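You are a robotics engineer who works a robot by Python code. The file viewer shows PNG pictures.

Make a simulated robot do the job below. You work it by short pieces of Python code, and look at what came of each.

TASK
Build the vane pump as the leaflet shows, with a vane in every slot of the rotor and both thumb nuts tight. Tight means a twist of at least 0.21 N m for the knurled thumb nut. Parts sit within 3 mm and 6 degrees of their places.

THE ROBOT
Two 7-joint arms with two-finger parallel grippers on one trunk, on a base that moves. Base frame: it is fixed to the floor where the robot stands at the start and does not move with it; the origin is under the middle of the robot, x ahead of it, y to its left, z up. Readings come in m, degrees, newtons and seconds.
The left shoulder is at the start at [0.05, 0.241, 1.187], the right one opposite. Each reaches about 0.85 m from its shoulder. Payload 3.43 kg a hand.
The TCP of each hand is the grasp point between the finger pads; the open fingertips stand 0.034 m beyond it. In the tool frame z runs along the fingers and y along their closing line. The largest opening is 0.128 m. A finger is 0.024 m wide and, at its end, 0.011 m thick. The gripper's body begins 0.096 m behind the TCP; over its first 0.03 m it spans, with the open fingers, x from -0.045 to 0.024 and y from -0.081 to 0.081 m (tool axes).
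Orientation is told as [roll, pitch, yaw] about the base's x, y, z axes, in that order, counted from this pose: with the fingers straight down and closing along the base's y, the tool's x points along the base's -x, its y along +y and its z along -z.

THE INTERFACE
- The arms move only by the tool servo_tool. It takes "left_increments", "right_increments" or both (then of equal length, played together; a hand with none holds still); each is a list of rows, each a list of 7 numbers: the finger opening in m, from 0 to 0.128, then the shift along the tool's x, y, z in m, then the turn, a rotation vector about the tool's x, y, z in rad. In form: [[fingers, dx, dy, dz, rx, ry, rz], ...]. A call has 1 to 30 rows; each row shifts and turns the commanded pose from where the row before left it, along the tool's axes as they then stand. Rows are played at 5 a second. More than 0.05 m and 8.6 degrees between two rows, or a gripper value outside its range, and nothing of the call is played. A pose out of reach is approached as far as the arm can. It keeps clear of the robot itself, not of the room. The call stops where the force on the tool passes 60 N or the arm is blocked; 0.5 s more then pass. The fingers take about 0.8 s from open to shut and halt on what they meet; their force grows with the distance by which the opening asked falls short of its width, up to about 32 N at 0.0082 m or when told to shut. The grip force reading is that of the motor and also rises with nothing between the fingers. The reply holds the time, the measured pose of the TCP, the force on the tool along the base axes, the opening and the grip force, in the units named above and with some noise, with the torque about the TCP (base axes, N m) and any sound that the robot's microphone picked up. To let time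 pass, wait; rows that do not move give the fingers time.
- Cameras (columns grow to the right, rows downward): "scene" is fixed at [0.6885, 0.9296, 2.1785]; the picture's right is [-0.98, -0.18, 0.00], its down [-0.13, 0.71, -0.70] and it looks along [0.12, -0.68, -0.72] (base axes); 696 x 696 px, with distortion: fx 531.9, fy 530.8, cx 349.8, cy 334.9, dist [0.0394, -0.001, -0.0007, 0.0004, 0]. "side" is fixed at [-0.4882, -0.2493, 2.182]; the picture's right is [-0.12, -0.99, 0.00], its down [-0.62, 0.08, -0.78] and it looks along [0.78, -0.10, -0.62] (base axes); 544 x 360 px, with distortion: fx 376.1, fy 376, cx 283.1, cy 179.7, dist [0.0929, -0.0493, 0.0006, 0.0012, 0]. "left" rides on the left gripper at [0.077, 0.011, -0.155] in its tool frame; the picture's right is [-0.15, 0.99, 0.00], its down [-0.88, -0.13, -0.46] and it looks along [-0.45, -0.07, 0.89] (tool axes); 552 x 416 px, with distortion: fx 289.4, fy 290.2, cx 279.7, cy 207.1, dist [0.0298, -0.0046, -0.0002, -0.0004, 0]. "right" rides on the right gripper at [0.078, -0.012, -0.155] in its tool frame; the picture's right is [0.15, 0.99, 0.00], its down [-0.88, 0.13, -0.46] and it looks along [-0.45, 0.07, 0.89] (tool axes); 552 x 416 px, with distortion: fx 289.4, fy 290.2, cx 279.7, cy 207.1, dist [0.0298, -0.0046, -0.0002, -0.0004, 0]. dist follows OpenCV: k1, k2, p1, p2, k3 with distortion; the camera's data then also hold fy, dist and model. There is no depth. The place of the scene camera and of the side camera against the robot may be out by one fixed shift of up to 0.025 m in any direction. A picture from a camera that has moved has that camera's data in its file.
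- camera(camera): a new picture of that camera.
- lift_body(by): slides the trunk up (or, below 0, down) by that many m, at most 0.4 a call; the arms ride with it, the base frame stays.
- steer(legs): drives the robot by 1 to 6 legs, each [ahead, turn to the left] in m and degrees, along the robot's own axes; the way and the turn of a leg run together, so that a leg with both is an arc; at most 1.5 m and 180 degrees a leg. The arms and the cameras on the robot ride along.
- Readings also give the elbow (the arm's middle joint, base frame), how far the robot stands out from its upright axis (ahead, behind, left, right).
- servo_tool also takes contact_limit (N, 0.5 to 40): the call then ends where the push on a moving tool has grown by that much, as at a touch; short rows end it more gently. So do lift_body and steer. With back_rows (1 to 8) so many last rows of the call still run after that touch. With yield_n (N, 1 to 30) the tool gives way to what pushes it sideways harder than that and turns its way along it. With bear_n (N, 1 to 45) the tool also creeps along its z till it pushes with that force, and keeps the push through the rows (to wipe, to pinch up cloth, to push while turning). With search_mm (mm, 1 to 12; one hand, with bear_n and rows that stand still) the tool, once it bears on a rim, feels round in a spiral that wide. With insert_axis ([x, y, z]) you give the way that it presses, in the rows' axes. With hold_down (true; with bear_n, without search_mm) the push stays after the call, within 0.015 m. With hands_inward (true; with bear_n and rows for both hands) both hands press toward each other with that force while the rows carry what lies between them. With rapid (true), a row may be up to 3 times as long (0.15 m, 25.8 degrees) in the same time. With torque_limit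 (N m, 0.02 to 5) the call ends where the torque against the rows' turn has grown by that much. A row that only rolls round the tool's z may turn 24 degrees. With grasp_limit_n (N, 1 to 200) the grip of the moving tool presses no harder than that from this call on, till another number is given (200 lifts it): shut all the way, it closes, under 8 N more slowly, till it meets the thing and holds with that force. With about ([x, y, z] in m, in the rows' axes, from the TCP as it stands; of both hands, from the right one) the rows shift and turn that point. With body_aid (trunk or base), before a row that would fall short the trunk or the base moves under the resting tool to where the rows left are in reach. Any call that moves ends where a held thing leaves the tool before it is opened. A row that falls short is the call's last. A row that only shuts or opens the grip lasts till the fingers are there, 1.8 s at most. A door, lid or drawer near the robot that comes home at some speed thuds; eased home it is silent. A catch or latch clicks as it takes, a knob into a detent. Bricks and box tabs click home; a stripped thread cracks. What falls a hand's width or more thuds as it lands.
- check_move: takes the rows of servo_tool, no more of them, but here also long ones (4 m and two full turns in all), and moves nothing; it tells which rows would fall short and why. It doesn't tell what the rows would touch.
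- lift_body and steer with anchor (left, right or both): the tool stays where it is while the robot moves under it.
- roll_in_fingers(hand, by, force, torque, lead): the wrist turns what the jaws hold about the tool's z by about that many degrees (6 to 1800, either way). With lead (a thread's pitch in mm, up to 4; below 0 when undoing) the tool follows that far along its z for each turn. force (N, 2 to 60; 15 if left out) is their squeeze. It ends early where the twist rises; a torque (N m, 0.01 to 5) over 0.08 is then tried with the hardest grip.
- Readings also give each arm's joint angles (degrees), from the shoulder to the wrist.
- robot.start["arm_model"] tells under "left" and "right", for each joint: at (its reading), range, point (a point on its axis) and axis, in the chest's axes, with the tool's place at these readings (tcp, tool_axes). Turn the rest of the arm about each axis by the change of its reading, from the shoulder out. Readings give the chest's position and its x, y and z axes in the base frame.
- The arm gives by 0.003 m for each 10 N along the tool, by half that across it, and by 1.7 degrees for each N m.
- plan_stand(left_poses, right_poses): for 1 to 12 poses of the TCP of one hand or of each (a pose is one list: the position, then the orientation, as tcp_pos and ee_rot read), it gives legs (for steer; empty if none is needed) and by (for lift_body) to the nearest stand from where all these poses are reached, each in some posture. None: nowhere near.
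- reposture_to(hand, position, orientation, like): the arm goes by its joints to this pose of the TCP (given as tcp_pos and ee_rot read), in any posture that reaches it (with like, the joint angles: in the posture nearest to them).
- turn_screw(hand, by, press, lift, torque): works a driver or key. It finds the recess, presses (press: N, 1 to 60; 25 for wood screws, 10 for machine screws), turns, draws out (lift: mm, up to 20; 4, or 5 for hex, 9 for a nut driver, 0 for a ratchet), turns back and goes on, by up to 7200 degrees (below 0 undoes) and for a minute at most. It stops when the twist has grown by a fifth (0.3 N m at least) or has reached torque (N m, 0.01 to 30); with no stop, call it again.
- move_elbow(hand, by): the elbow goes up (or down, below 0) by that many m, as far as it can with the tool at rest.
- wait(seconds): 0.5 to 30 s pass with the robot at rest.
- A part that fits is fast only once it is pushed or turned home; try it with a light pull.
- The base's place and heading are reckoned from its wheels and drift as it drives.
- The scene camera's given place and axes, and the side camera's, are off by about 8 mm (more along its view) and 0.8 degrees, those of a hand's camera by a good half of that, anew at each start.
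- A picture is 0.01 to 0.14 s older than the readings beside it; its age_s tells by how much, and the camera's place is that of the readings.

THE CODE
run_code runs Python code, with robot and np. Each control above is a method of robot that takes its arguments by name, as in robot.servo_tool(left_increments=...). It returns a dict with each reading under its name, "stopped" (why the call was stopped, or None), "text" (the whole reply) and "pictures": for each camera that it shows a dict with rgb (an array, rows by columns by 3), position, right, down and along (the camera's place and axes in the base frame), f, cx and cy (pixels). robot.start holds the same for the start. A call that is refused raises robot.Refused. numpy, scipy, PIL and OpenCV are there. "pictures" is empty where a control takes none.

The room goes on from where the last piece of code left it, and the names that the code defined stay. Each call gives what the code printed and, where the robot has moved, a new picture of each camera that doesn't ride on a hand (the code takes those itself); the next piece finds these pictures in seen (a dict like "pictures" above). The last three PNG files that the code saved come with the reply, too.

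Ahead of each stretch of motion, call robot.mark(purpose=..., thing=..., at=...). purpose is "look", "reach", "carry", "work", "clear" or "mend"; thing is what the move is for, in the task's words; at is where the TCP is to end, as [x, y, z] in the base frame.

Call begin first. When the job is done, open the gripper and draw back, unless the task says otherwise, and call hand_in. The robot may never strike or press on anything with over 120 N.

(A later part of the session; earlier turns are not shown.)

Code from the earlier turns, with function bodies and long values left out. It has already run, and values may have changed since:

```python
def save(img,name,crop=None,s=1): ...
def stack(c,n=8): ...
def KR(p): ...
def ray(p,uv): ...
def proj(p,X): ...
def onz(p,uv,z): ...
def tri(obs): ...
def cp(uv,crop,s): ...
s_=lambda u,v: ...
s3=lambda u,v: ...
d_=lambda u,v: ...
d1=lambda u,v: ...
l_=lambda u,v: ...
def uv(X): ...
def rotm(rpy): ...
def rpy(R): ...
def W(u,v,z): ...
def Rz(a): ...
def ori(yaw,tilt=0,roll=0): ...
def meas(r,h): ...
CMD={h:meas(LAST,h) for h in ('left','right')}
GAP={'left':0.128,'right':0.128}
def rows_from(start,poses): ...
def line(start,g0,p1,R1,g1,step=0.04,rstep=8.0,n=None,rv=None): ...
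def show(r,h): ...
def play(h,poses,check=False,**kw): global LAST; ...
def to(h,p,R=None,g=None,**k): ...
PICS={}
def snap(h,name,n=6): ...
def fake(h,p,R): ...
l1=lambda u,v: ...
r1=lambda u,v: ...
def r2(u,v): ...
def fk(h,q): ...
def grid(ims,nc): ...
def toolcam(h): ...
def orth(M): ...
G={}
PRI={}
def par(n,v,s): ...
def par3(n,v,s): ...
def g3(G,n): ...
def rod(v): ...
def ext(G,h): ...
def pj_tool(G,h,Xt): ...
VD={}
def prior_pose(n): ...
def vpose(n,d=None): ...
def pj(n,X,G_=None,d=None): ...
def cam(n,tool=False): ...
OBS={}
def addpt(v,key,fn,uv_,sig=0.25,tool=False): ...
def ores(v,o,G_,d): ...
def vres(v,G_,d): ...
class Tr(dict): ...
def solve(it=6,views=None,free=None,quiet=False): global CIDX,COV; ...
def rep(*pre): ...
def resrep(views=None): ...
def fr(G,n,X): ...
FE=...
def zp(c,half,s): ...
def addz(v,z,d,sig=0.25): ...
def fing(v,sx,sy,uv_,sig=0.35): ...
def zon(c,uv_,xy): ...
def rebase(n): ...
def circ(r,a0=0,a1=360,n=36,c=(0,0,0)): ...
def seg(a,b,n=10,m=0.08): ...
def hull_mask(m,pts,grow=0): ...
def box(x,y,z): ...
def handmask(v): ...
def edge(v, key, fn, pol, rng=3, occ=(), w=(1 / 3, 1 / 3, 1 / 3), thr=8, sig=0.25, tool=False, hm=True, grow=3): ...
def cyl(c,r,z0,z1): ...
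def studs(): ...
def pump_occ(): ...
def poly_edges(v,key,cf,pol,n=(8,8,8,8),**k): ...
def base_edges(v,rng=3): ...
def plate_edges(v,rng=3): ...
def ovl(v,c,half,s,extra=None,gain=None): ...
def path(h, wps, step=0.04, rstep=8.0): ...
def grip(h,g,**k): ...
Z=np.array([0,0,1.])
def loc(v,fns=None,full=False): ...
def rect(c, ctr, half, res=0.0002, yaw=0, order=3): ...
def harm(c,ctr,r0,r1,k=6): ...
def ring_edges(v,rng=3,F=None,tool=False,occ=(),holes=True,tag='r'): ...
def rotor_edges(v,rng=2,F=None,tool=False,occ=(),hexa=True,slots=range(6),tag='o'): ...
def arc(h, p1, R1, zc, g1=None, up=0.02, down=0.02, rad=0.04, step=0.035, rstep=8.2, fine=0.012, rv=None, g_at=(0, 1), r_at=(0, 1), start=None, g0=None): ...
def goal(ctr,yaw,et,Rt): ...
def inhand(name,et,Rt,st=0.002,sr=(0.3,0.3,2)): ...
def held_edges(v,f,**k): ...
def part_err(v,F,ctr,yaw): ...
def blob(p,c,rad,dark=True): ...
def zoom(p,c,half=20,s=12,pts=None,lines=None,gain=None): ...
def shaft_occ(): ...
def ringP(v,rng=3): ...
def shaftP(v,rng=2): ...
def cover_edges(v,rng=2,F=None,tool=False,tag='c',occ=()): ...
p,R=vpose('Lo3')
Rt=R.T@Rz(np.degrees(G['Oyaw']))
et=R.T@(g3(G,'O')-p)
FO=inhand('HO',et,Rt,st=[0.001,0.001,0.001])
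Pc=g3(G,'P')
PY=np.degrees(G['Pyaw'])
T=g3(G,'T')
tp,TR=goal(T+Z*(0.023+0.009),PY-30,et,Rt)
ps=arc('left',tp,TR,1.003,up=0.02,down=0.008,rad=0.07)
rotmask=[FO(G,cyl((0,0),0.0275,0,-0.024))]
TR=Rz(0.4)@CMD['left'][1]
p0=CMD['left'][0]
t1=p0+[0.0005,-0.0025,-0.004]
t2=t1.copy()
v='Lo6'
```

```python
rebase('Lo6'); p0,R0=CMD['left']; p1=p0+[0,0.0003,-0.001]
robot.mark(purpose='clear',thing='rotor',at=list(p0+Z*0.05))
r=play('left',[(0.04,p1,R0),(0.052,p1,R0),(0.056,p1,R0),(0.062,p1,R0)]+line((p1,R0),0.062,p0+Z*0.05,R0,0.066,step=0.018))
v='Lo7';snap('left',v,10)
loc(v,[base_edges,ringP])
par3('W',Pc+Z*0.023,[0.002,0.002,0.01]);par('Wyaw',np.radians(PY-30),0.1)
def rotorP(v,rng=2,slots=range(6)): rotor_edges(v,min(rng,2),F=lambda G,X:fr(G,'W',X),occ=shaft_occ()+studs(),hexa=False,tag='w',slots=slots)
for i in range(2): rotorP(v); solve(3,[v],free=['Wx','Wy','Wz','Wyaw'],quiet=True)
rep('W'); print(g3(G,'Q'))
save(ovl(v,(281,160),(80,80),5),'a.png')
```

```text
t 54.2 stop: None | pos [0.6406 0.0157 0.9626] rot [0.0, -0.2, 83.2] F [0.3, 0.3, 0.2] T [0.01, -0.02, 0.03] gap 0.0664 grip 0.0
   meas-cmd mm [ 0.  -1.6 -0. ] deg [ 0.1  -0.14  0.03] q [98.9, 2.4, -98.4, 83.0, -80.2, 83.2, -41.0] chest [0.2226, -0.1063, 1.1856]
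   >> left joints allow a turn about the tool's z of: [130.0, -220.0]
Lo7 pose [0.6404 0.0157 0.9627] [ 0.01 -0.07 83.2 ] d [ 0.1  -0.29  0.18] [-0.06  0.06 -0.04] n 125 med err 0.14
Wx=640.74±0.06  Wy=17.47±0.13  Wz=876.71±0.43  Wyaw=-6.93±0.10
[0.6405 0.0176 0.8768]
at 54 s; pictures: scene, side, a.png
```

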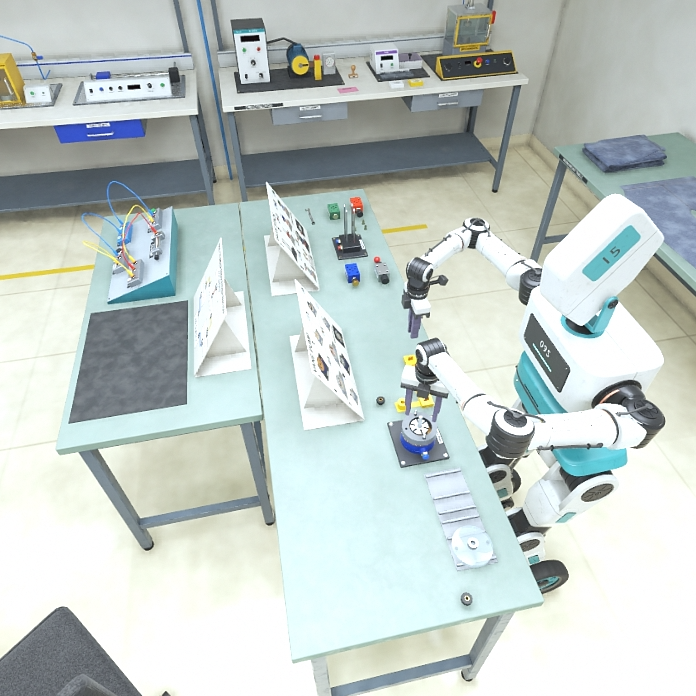

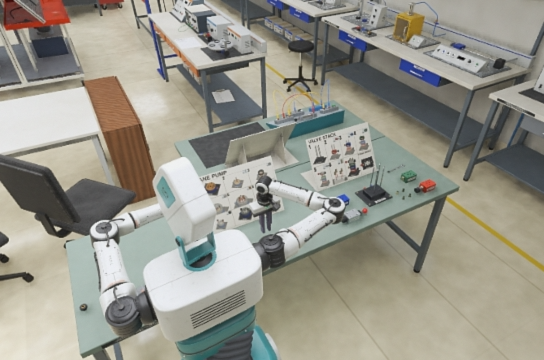

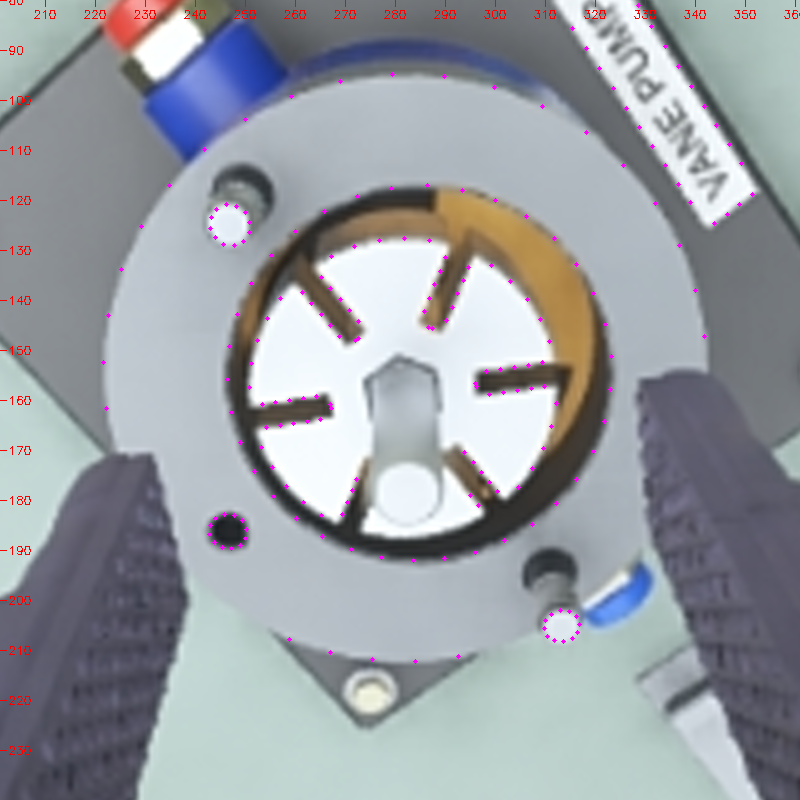

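```python
solve(2,quiet=True); rep('C','K')
rebase('Lo7'); Cc=g3(G,'C')
robot.mark(purpose='clear',thing='rotor',at=[Cc[0],Cc[1],0.94])
ps=arc('left',[Cc[0],Cc[1],0.94],ori(np.degrees(G['Cyaw'])),0.99,g1=0.128,up=0.012,down=0,rad=0.06,step=0.045,g_at=(0.2,1))
r=play('left',ps); snap('left','Lc1',10)
snap('right','Rv0',8); loc('Rv0',[base_edges]); rebase('Rv0')
KY=np.degrees(G['Kyaw']); v6=FE['v6'](G)[0]
robot.mark(purpose='reach',thing='vane',at=list(v6+Z*0.025))
r=play('right',path('right',[(v6+Z*0.06,ori(KY),0.018,0.035),(v6+Z*0.04,None,None,0.012)]))
v='Rv6a'; snap('right',v,10); p,R=loc(v,[base_edges]); print(R.T@(v6-p))
save(grid([ovl(v,(290,172),(45,45),8),zoom(PICS['Lc1'],(278,152),(60,60),6)],2),'a.png')
save(ovl(v,(400,180),(150,70),5),'b.png')
```

```text
Kx=663.50±0.32  Ky=-216.68±0.30  Kz=814.62±0.61  Kyaw=22.89±0.05  Kw=20.05±0.03  Kl=110.15±0.13  Kp=36.28±0.07  Kh=11.93±0.28  Cx=469.53±0.36  Cy=320.18±0.79  Cz=837.51±1.06  Cyaw=112.61±0.35  Cbr=13.11±0.08  Chr=6.05±0.08  Cbh=14.44±0.38
t 56.7 stop: None | pos [0.4716 0.321  0.936 ] rot [-0.1, 0.1, 112.9] F [-0.1, 0.6, -0.6] T [-0.01, 0.0, 0.0] gap 0.1281 grip 0.0
   meas-cmd mm [ 2.1  0.8 -4. ] deg [-0.05 -0.13  0.29] q [102.1, 64.7, -107.0, 117.3, -88.1, 82.1, -39.1] chest [0.2226, -0.1064, 1.1857]
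   >> left joints allow a turn about the tool's z of: [130.0, -210.0]
Rv0 pose [ 0.7012 -0.3015  0.9711] [ 0.08  0.06 23.13] d [-0.09 -0.16  0.28] [ 0.06  0.04 -0.07] n 64 med err 0.08
t 58.1 stop: None | pos [ 0.6981 -0.3002  0.8655] rot [0.0, 0.1, 23.3] F [-1.0, -0.5, -0.1] T [-0.03, -0.01, 0.01] gap 0.0182 grip 0.1
   meas-cmd mm [-0.7  0.  -1. ] deg [-0.04  0.09  0.41] q [68.4, 79.8, -83.0, 119.2, 79.6, -79.5, 40.5] chest [0.2227, -0.1063, 1.1857]
   >> right joints allow a turn about the tool's z of: [130.0, -210.0]
Rv6a pose [ 0.6983 -0.3005  0.8661] [-0.02  0.05 23.21] d [-0.03 -0.04  0.47] [ 0.02 -0.   -0.02] n 31 med err 0.09
[-0.0006  0.      0.0395]
at 58 s; pictures: scene, side, a.png, b.png
```

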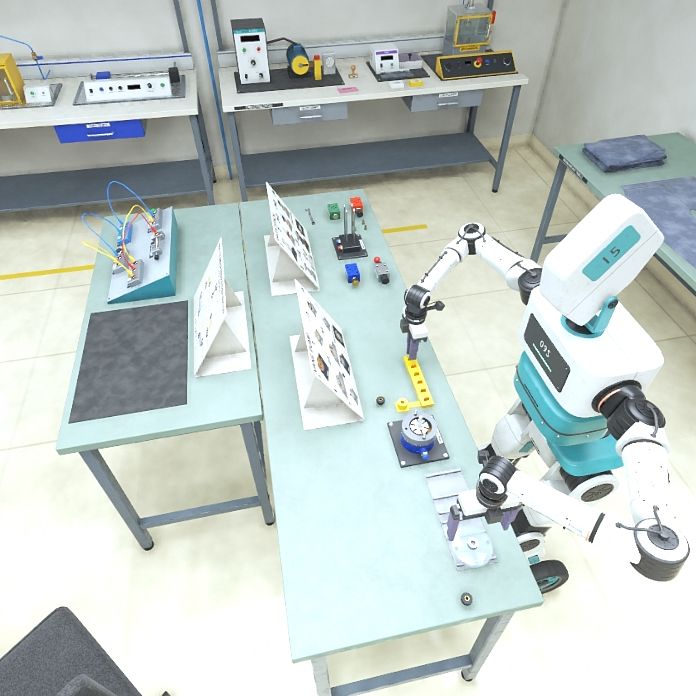

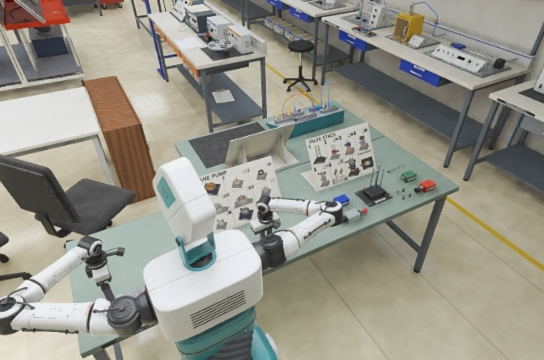

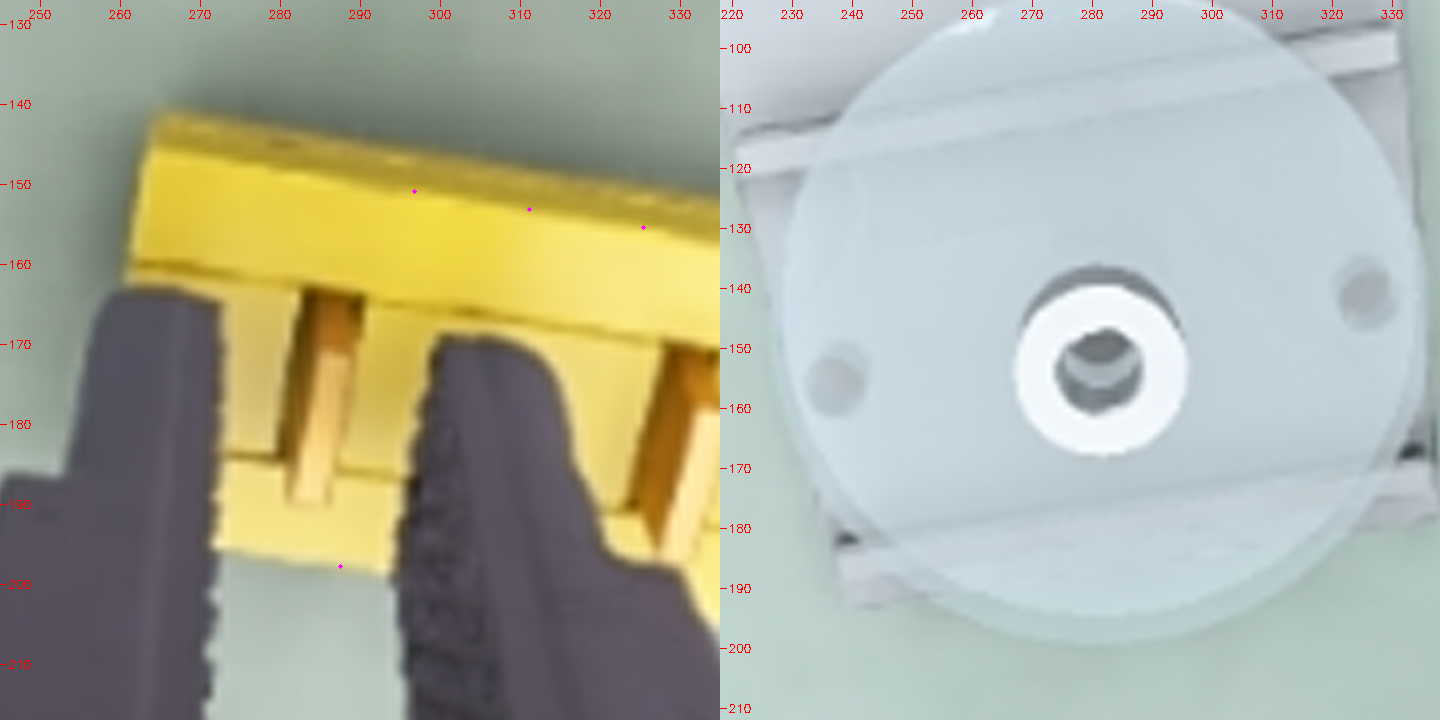

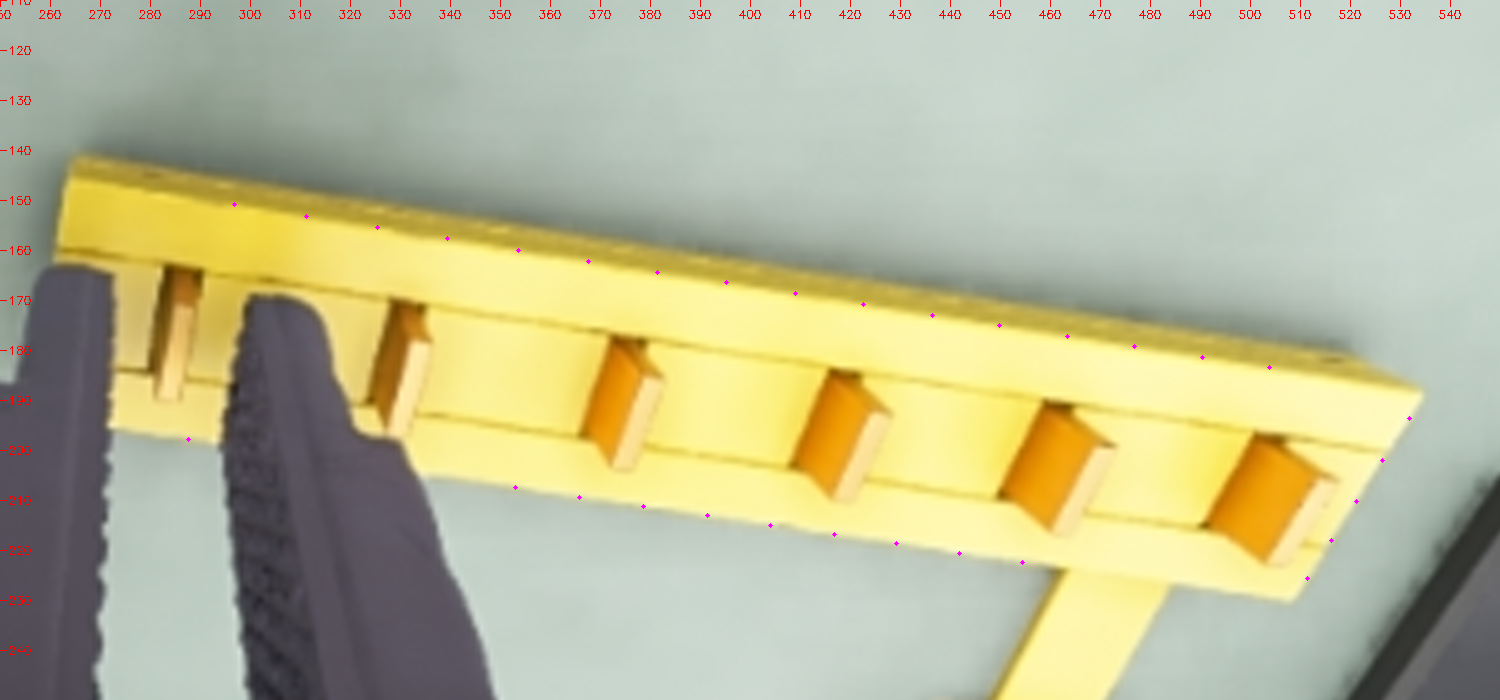

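```python
par('Kvt',0.0017,0.001)
for i in range(1,7):
    par('Kd%dx'%i,0,0.0004);par('Kd%dy'%i,0,0.0007)
def vpt(G,i,sx,sy,top=1): return fr(G,'K',[G['Kd%dx'%i]+sx*G['Kvw'],(3.5-i)*G['Kp']+G['Kd%dy'%i]+sy*G['Kvt'],G['Kh']*top])
z=zp((400,180),(150,70),5)
for i,cs in {4:[(645,373),(665,376),(634,472),(612,468)],3:[(871,409),(892,412),(853,504),(833,500)],2:[(1095,443),(1116,446),(1073,537),(1053,533)],1:[(1317,476),(1337,480),(1288,567),(1269,564)]}.items():
    for (sx,sy),q in zip([(-1,-1),(-1,1),(1,1),(1,-1)],cs): addpt('Rv6a','vc%d%d%d'%(i,sx,sy),lambda G,i=i,sx=sx,sy=sy:vpt(G,i,sx,sy),z(*q),0.3)
z=zp((290,172),(45,45),8)
for (sx,sy),q in zip([(-1,-1),(-1,1),(1,1),(1,-1)],[(313,346),(351,352),(328,508),(288,503)]): addpt('Rv6a','vc6%d%d'%(sx,sy),lambda G,sx=sx,sy=sy:vpt(G,6,sx,sy),z(*q),0.3)
addz('Rv6a',z,dict(kNR=(148,142,.4)))
for i in range(1,7):
    FE['v%d'%i]=lambda G,i=i:vpt(G,i,0,0)
    for vv in OBS:
        if 'v%d'%i in OBS[vv]: OBS[vv]['v%d'%i]['fn']=FE['v%d'%i]
solve(3); rep('K')
p,R=vpose('Rv6a'); v6=FE['v6'](G)[0]; print(R.T@(v6-p))
rebase('Rv6a'); tp=v6+Z*0.025
r=play('right',to('right',tp,Rz(-0.25)@R,0.014,step=0.006))
v='Rv6b'; snap('right',v,10); p,R=loc(v,[base_edges]); e=R.T@(v6-p); print(e)
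if abs(e[1])<0.001 and abs(e[0])<0.002 and abs(e[2]-0.025)<0.0015:
    r=grip('right',0.0)
    v='Rv6c'; snap('right',v,10); p,R=loc(v,[base_edges]); e=R.T@(v6-p); print(e)
    save(grid([zoom(PICS[n],(286,182),(24,28),14,pts=np.vstack([pj(n,vpt(G,6,a,b)) for a in (-1,1) for b in (-1,1)])) for n in ('Rv6b','Rv6c')],2),'a.png')
```

```text
cost 1690.1 n 4107
Kx=663.49±0.30  Ky=-216.55±0.27  Kz=814.64±0.60  Kyaw=22.89±0.05  Kw=20.05±0.03  Kl=110.07±0.12  Kp=36.13±0.18  Kh=13.18±0.16  Kvw=7.97±0.06  Kvt=1.70±0.06  Kd1x=-0.14±0.11  Kd1y=-0.05±0.43  Kd2x=-0.09±0.10  Kd2y=0.27±0.28  Kd3x=0.04±0.11  Kd3y=0.17±0.16  Kd4x=-0.07±0.11  Kd4y=0.33±0.16  Kd5x=-0.11±0.18  Kd5y=0.09±0.32  Kd6x=0.00±0.12  Kd6y=0.03±0.44
[-0.0007  0.0011  0.0385]
t 58.9 stop: None | pos [ 0.6982 -0.2987  0.8538] rot [-0.2, 0.2, 22.7] F [0.5, 0.3, -0.7] T [0.0, 0.0, 0.01] gap 0.0152 grip 0.1
   meas-cmd mm [-0.4  1.   1. ] deg [-0.25  0.04 -0.3 ] q [67.0, 79.0, -83.8, 118.2, 78.2, -77.8, 41.2] chest [0.2227, -0.1063, 1.1857]
   >> right joints allow a turn about the tool's z of: [130.0, -210.0]
Rv6b pose [ 0.699  -0.2993  0.854 ] [-0.12  0.14 22.63] d [ 0.77 -0.35  0.89] [ 0.02 -0.02 -0.01] n 30 med err 0.11
[ 0.0005 -0.0002  0.0261]
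t 59.5 stop: None | pos [ 0.6982 -0.2987  0.8539] rot [-0.2, 0.1, 22.7] F [-0.5, -0.1, 1.2] T [-0.01, 0.0, 0.0] gap 0.0029 grip 31.7
   meas-cmd mm [-0.4  1.   1.1] deg [-0.21 -0.06 -0.3 ] q [67.0, 79.0, -83.8, 118.2, 78.2, -77.8, 41.3] chest [0.2226, -0.1063, 1.1857]
   >> right joints allow a turn about the tool's z of: [130.0, -210.0]
Rv6c pose [ 0.699  -0.2994  0.8531] [-0.16  0.09 22.63] d [ 0.69 -0.49 -0.08] [-0.01 -0.02 -0.  ] n 33 med err 0.07
[ 0.0004 -0.0001  0.0253]
at 60 s; pictures: scene, side, a.png
```

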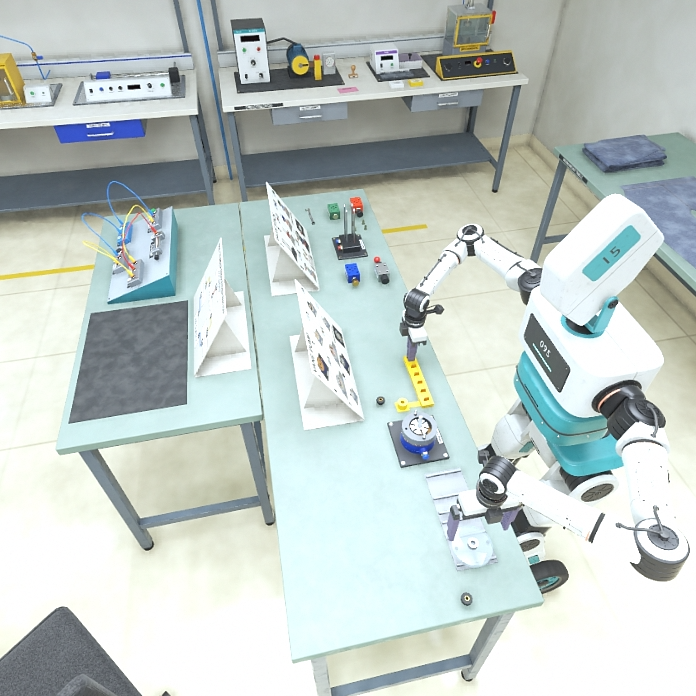

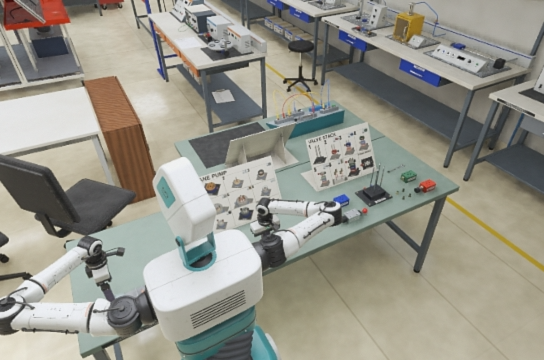

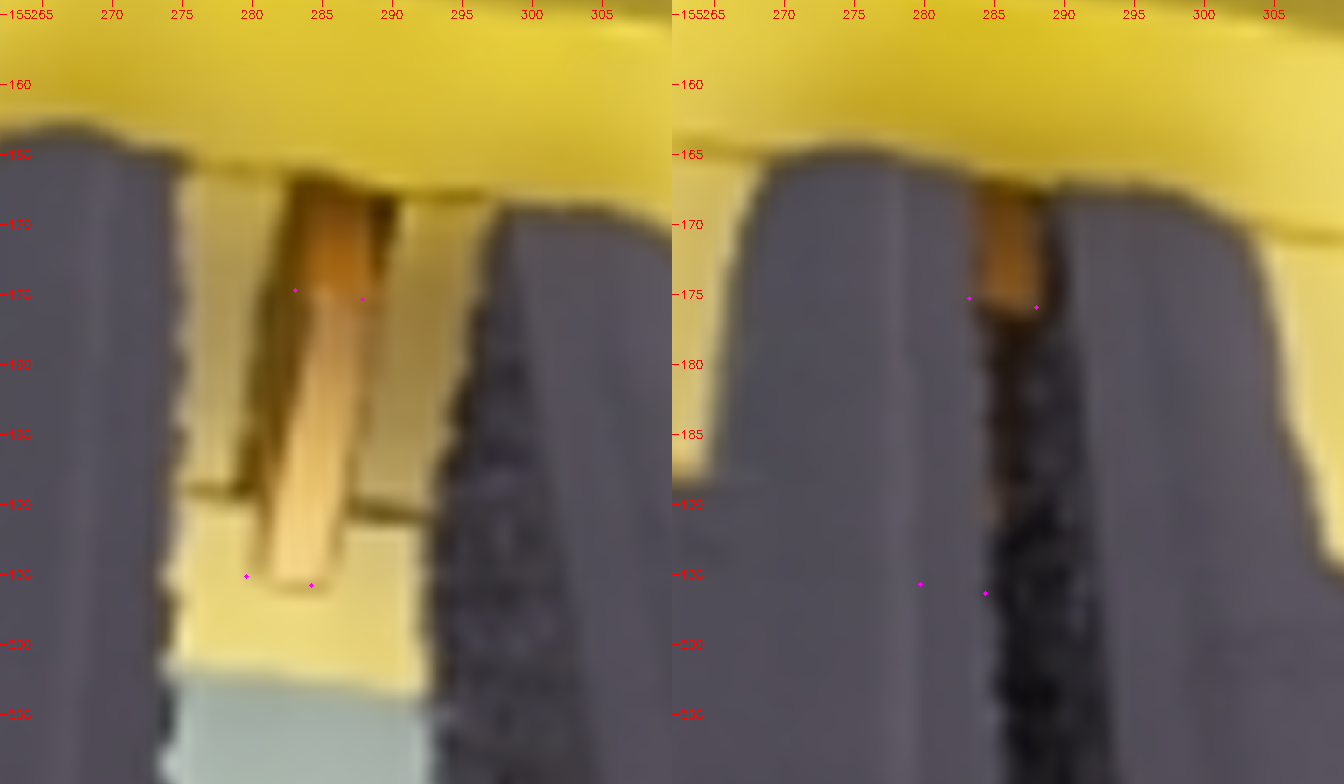

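```python
VH=0.023
def slot(k,r_=0.0218):
    a=np.degrees(G['Wyaw'])+60*k; d=np.array([np.cos(np.radians(a)),np.sin(np.radians(a)),0]); return g3(G,'W')+d*r_,d,a
def handyaw(k):
    a=np.degrees(G['Wyaw'])+60*(k%3); return a
VT=np.array([0.0002,0.0,0.0253])
def vane_goal(k,h,r_=0.0218,R=None):
    X,d,a=slot(k,r_); R=ori(handyaw(k)) if R is None else R
    return X+Z*h-R@(VT+[0,0,VH]),R
k=4
tp,TR=vane_goal(k,0.005,0.0225)
rebase('Rv6c')
robot.mark(purpose='carry',thing='vane',at=[tp[0],tp[1],0.912])
ps=arc('right',tp+[0.002,-0.0012,0],TR,0.965,up=0.016,down=0.016,rad=0.06,step=0.04,fine=0.008)
print([tuple(np.round(np.r_[Rz(-PY)[:2]@(q[1]-Pc),q[1][2]-0.0483],3).tolist()) for q in ps])
r=play('right',ps)
v='Rv6d'; snap('right',v,12); vmask=[box((-.009,.009),(-.0025,.0025),(.02,.05))]; PICS[v]['held']=vmask
p,R=loc(v,[base_edges,ringP,rotorP])
def vane_err(v,k,r_=0.0218):
    p,R=vpose(v); X,d,a=slot(k,r_); b=p+R@(VT+[0,0,VH])-X; t=np.cross(Z,d)
    print('vane bottom: radial %.2f tangential %.2f height %.2f mm; yaw err %.2f; lean'%(b@d*1000,b@t*1000,b[2]*1000,rpy(R)[2]-handyaw(k)),np.round(rpy(R)[:2],2)); return b
vane_err(v,k)
def vane_lines():
    w,t=G['Kvw'],G['Kvt']
    return [pj_tool(G,'right',VT+np.array([[w,-t,0],[w,-t,VH],[w,t,VH],[w,t,0],[w,-t,0]]))]
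save(grid([ovl(v,(286,175),(70,70),5),ovl(v,(286,165),(16,16),22,vane_lines())],2),'a.png')
```

```text
[(-0.069, -0.315, 0.813), (-0.069, -0.315, 0.821), (-0.069, -0.312, 0.859), (-0.067, -0.299, 0.894), (-0.061, -0.269, 0.915), (-0.055, -0.232, 0.917), (-0.048, -0.194, 0.917), (-0.042, -0.156, 0.917), (-0.036, -0.119, 0.917), (-0.029, -0.081, 0.917), (-0.023, -0.044, 0.915), (-0.018, -0.014, 0.898), (-0.018, -0.014, 0.89), (-0.018, -0.014, 0.882)]
t 62.6 stop: None | pos [ 0.6281 -0.0002  0.9298] rot [0.1, 0.0, 53.1] F [0.3, -0.5, 0.5] T [-0.02, 0.02, -0.01] gap 0.0027 grip 31.7
   meas-cmd mm [-1.3  1.2 -0. ] deg [ 0.06  0.08 -0.02] q [81.0, 25.0, -82.9, 104.6, 83.0, -95.1, 49.2] chest [0.2221, -0.1059, 1.1837]
   >> right joints allow a turn about the tool's z of: [120.0, -220.0]
Rv6d pose [ 0.6278 -0.0002  0.9317] [ 0.21  0.09 53.06] d [-0.33  0.28  1.56] [-0.    0.17 -0.04] n 92 med err 0.12
vane bottom: radial 0.47 tangential 0.12 height 6.85 mm; yaw err -0.06; lean [0.21 0.09]
at 63 s; pictures: scene, side, a.png
```

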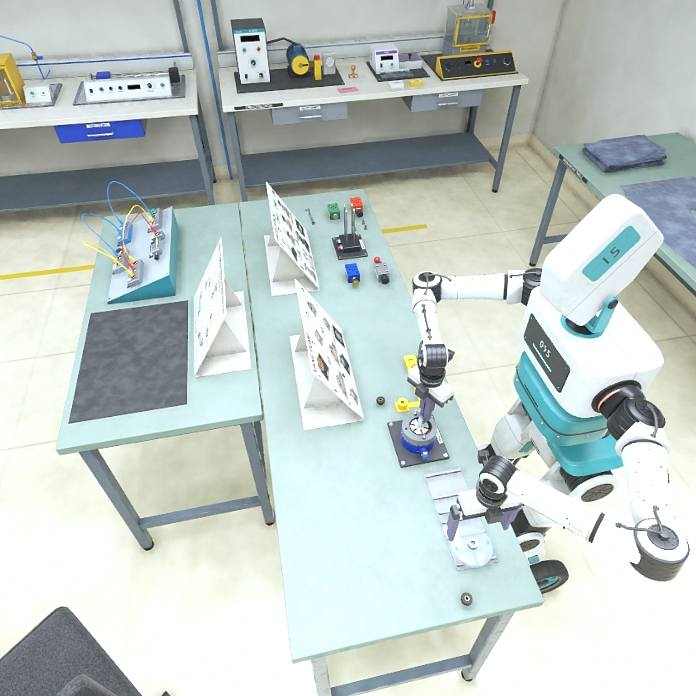

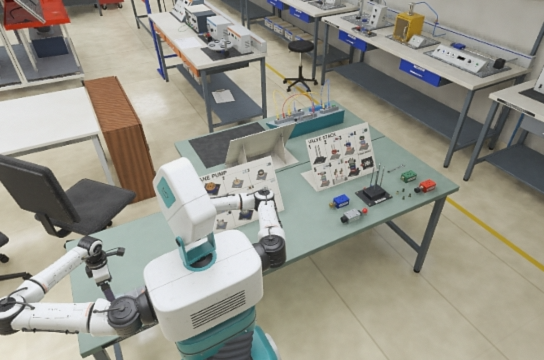

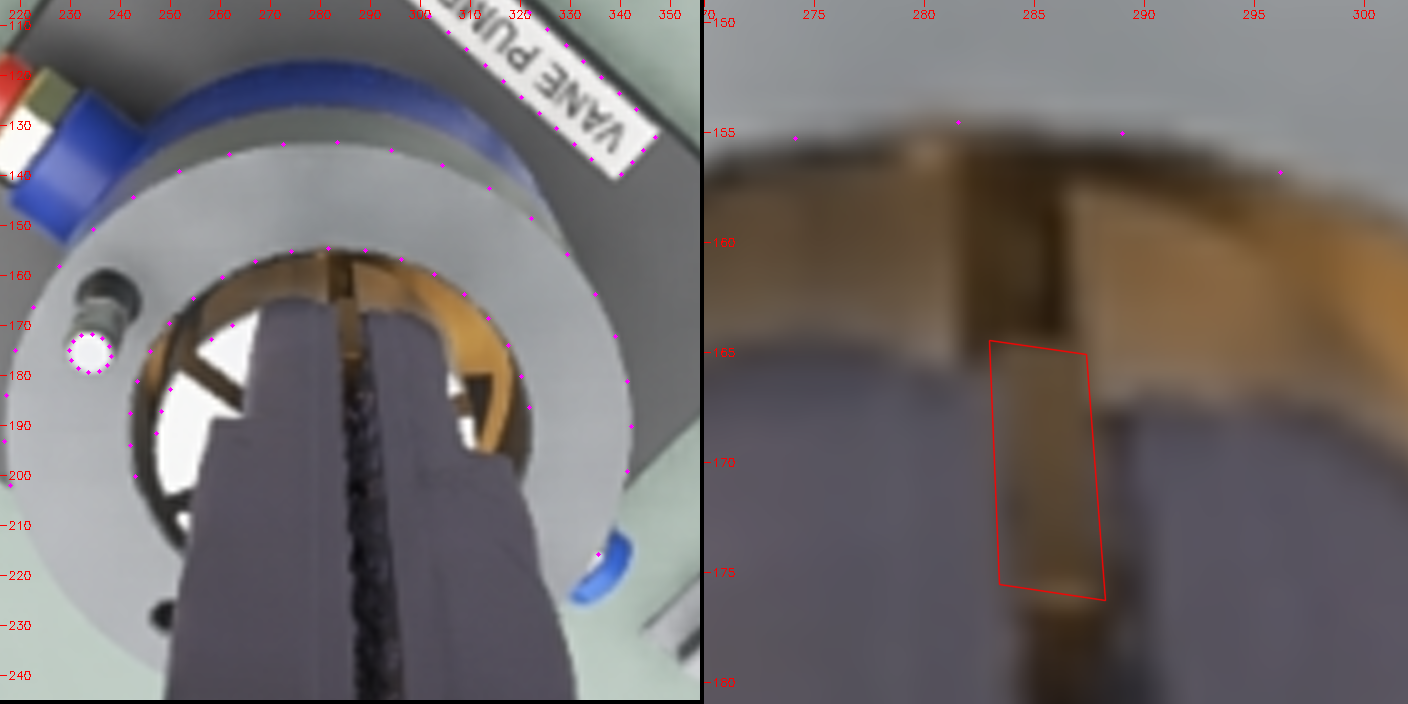

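```python
solve(3); rep('right','W','Q','Ri','RR','Re','Os','OR','Oi')
print(np.round(VD[v][:3]*1000,2),np.degrees(VD[v][3:])); vane_err(v,k)
def slot_lines(v,k):
    Q=Rz(60*k).T; s=G['Os']; r_=G['OR']; i=G['Oi']
    return [pj(v,fr(G,'W',np.array([[r_,-s,-0.023],[r_,-s,0],[i,-s,0],[i,s,0],[r_,s,0],[r_,s,-0.023]])@Q))]
save(grid([zoom(PICS[v],(286,168),(12,16),22,lines=vane_lines()+slot_lines(v,k),gain=(20,150)),zoom(PICS[v],(286,168),(12,16),22,gain=(20,150)),zoom(PICS['Rv6c'],(286,168),(12,16),22,lines=vane_lines(),gain=(20,150))],3),'a.png')
save(ovl(v,(276,150),(276,150),2),'b.png')
```

```text
cost 1758.8 n 4280
right_tx=-4.21±0.26  right_ty=-1.16±0.31  right_tz=-10.29±0.72  right_rx=0.57±0.07  right_ry=-0.39±0.05  right_rz=0.40±0.04  right_f=1.40±1.91  right_cx=-0.38±0.31  right_cy=-0.38±0.43  RR=52.15±0.06  Ri=33.33±0.04  Re=-3.23±0.03  OR=26.78±0.05  Os=2.09±0.01  Oi=12.74±0.04  Qx=640.36±0.21  Qy=17.74±0.22  Qz=876.76±0.57  Qyaw=22.83±0.11  Wx=640.70±0.21  Wy=17.55±0.27  Wz=876.66±0.74  Wyaw=-6.90±0.11
[-0.39  0.36  1.37] [-0.009   0.1314 -0.0334]
vane bottom: radial 0.35 tangential 0.08 height 6.52 mm; yaw err -0.03; lean [0.18 0.08]
at 63 s; pictures: a.png, b.png
```

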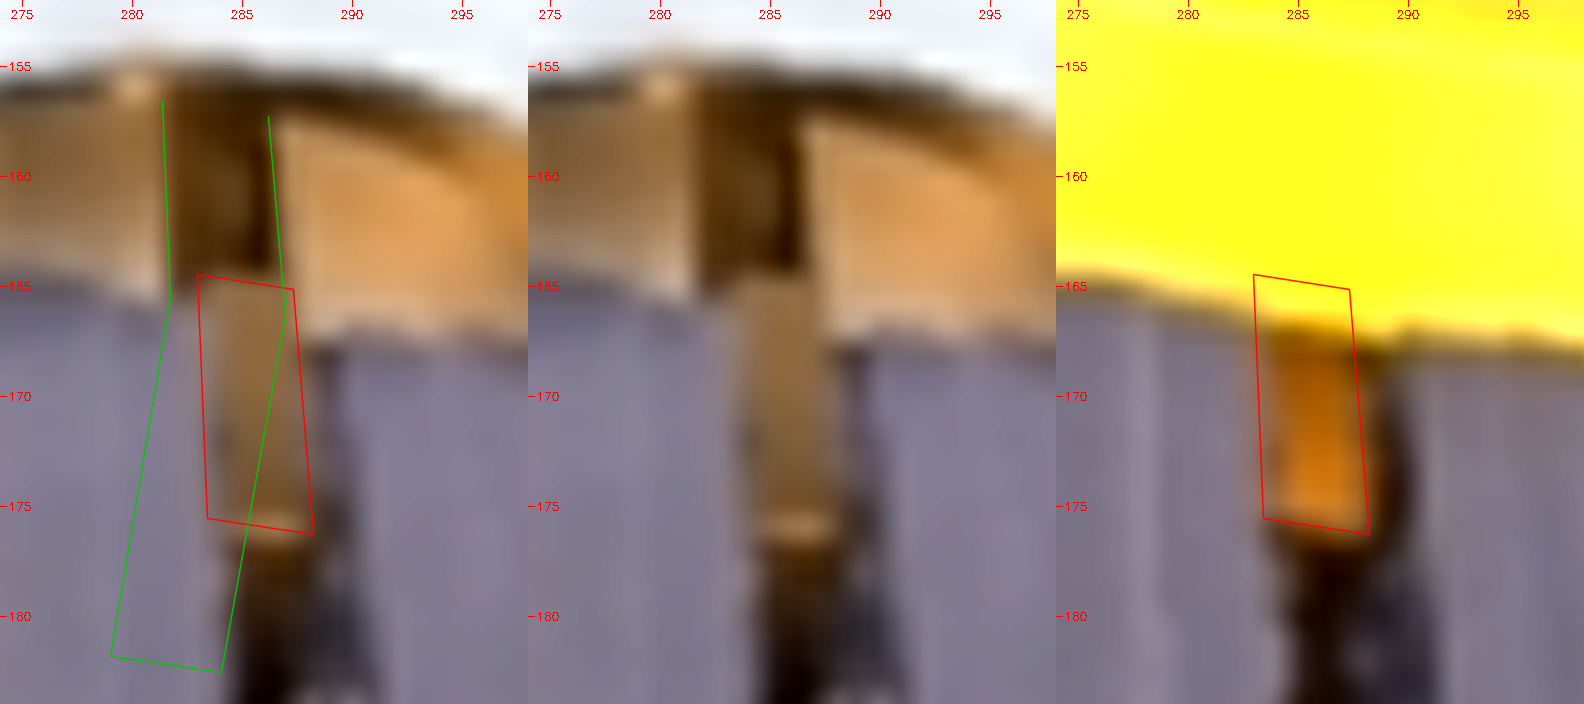

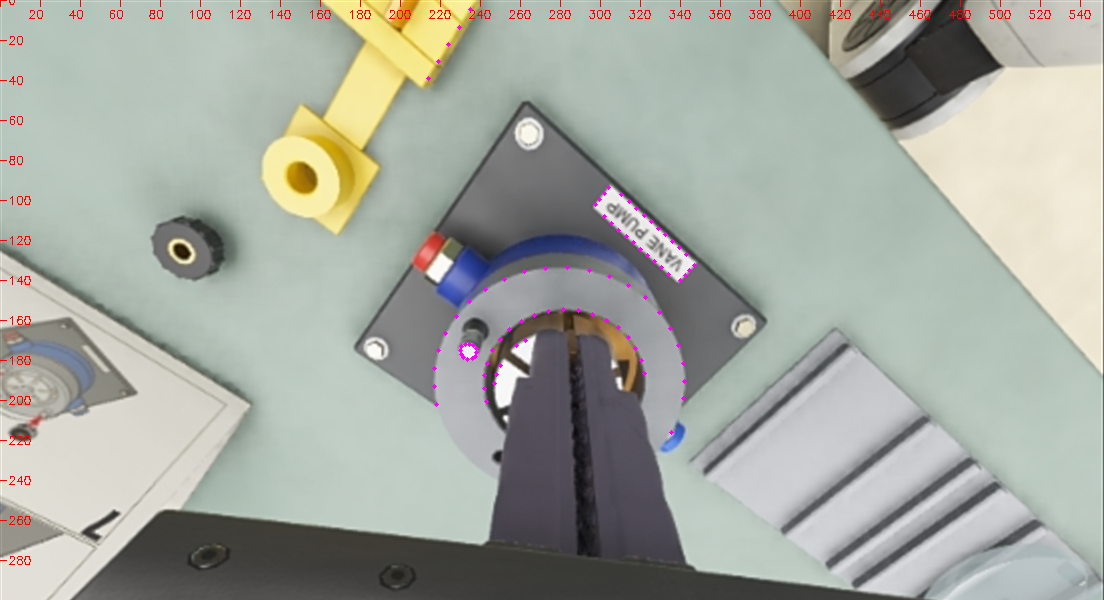

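```python
rebase(v); p0=CMD['right'][0]
r=play('right',path('right',[(p0-Z*0.004,None,None,0.002),(p0-Z*0.0085,None,None,0.0015),(p0-Z*0.0188,None,None,0.0026)]),contact_limit=3)
v='Rv6e'; snap('right',v,10); PICS[v]['held']=vmask
p,R=loc(v,[base_edges,ringP,rotorP]); vane_err(v,k)
save(grid([ovl(v,(286,175),(70,70),5),zoom(PICS[v],(286,168),(14,16),22,lines=vane_lines()+slot_lines(v,k),gain=(20,150))],2),'a.png')
```

```text
t 64.9 stop: None | pos [ 0.6271 -0.0002  0.9119] rot [-0.1, -0.3, 53.3] F [0.3, 0.0, 2.2] T [-0.03, 0.01, 0.02] gap 0.0027 grip 32.1
   meas-cmd mm [-0.7 -0.1 -0.8] deg [ 0.13 -0.45  0.23] q [79.2, 25.3, -84.2, 104.9, 80.5, -93.5, 49.3] chest [0.2219, -0.1061, 1.1838]
   >> right joints allow a turn about the tool's z of: [130.0, -220.0]
Rv6e pose [ 0.6273 -0.0008  0.9114] [-0.1  -0.28 53.15] d [ 0.11 -0.08 -0.35] [ 0.05  0.07 -0.08] n 72 med err 0.08
vane bottom: radial 0.89 tangential 0.42 height -13.59 mm; yaw err 0.05; lean [-0.1  -0.28]
at 65 s; pictures: scene, side, a.png
```

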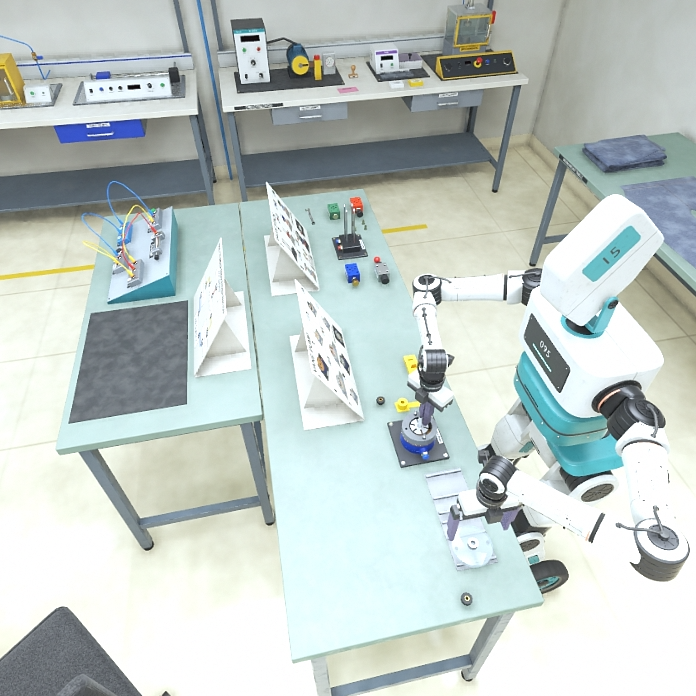

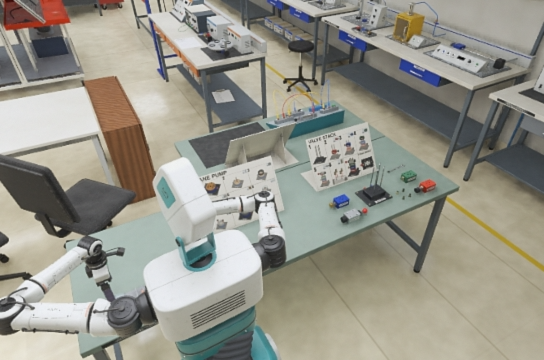

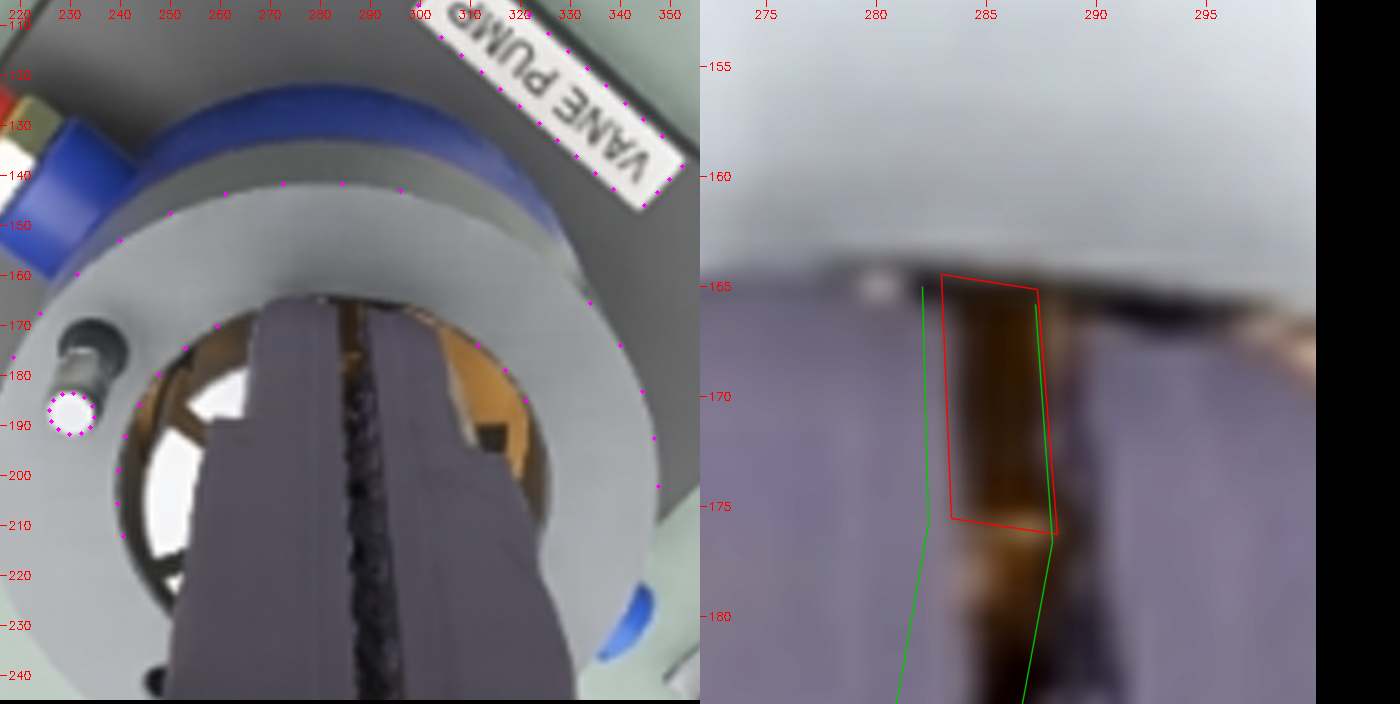

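```python
FILLED=[]
def leave(v,k,i_next,name):
    rebase(v); p0,R0=CMD['right']; FILLED.append(k)
    far=(Rz(-PY)@slot(k)[1])[1]>0.1
    zc=0.972 if far else 0.952
    mid=Pc+Rz(PY)@np.array([-0.035,-0.085,0]); mid[2]=0.952
    y0=rpy(R0)[2]; ym=KY+(y0-KY)*0.45
    robot.mark(purpose='clear',thing='vane',at=list(mid))
    p1=p0+Z*0.0008
    ps=[(0.014,p1,R0),(0.014,p1,R0)]+arc('right',mid,ori(ym),zc,g1=0.016,up=0.05 if far else 0.028,down=0,rad=0.03,step=0.03,fine=0.017,start=(p1,R0),g0=0.014,r_at=(0.0 if far else 0.2,1))
    ps.insert(1,ps[0]); ps[0]=(GAP['right'],p1,R0)
    r=play('right',ps)
    snap('right',name,12); loc(name,[base_edges,ringP])
    refit_rotor(name)
def refit_rotor(name):
    for vv in OBS:
        for key in [q for q in OBS[vv] if q.startswith('w')]: OBS[vv].pop(key)
    PRI['Wx']=(G['Px'],0.0006);PRI['Wy']=(G['Py'],0.0006);PRI['Wz']=(G['Wz'],0.0002)
    for i in range(3): rotorP(name,2,[s for s in range(6) if s not in FILLED]); solve(3,[name],free=['Wx','Wy','Wyaw'],quiet=True)
    rep('W')
    c=pj(name,g3(G,'W'))[0]
    save(grid([ovl(name,c,50,7),rect(cam(name),g3(G,'W'),0.042,0.00012,PY)],2),'a.png')
leave('Rv6e',4,5,'Rv6f')
```

```text
t 67.3 stop: None | pos [ 0.6419 -0.0732  0.9501] rot [0.1, 0.1, 36.5] F [-0.2, 0.1, 0.2] T [-0.02, -0.03, 0.02] gap 0.0171 grip 0.0
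   meas-cmd mm [ 0.8  0.8 -1.9] deg [ 0.02  0.14 -0.01] q [82.2, 39.1, -80.3, 114.9, 86.6, -96.8, 62.2] chest [0.2232, -0.1053, 1.1838]
   >> right joints allow a turn about the tool's z of: [110.0, -230.0]
Rv6f pose [ 0.6417 -0.0737  0.9504] [ 0.19 -0.   36.44] d [0.07 0.04 0.23] [ 0.16 -0.02 -0.  ] n 96 med err 0.11
Wx=640.66±0.10  Wy=17.51±0.16  Wyaw=-6.66±0.37
at 67 s; pictures: scene, side, a.png
```

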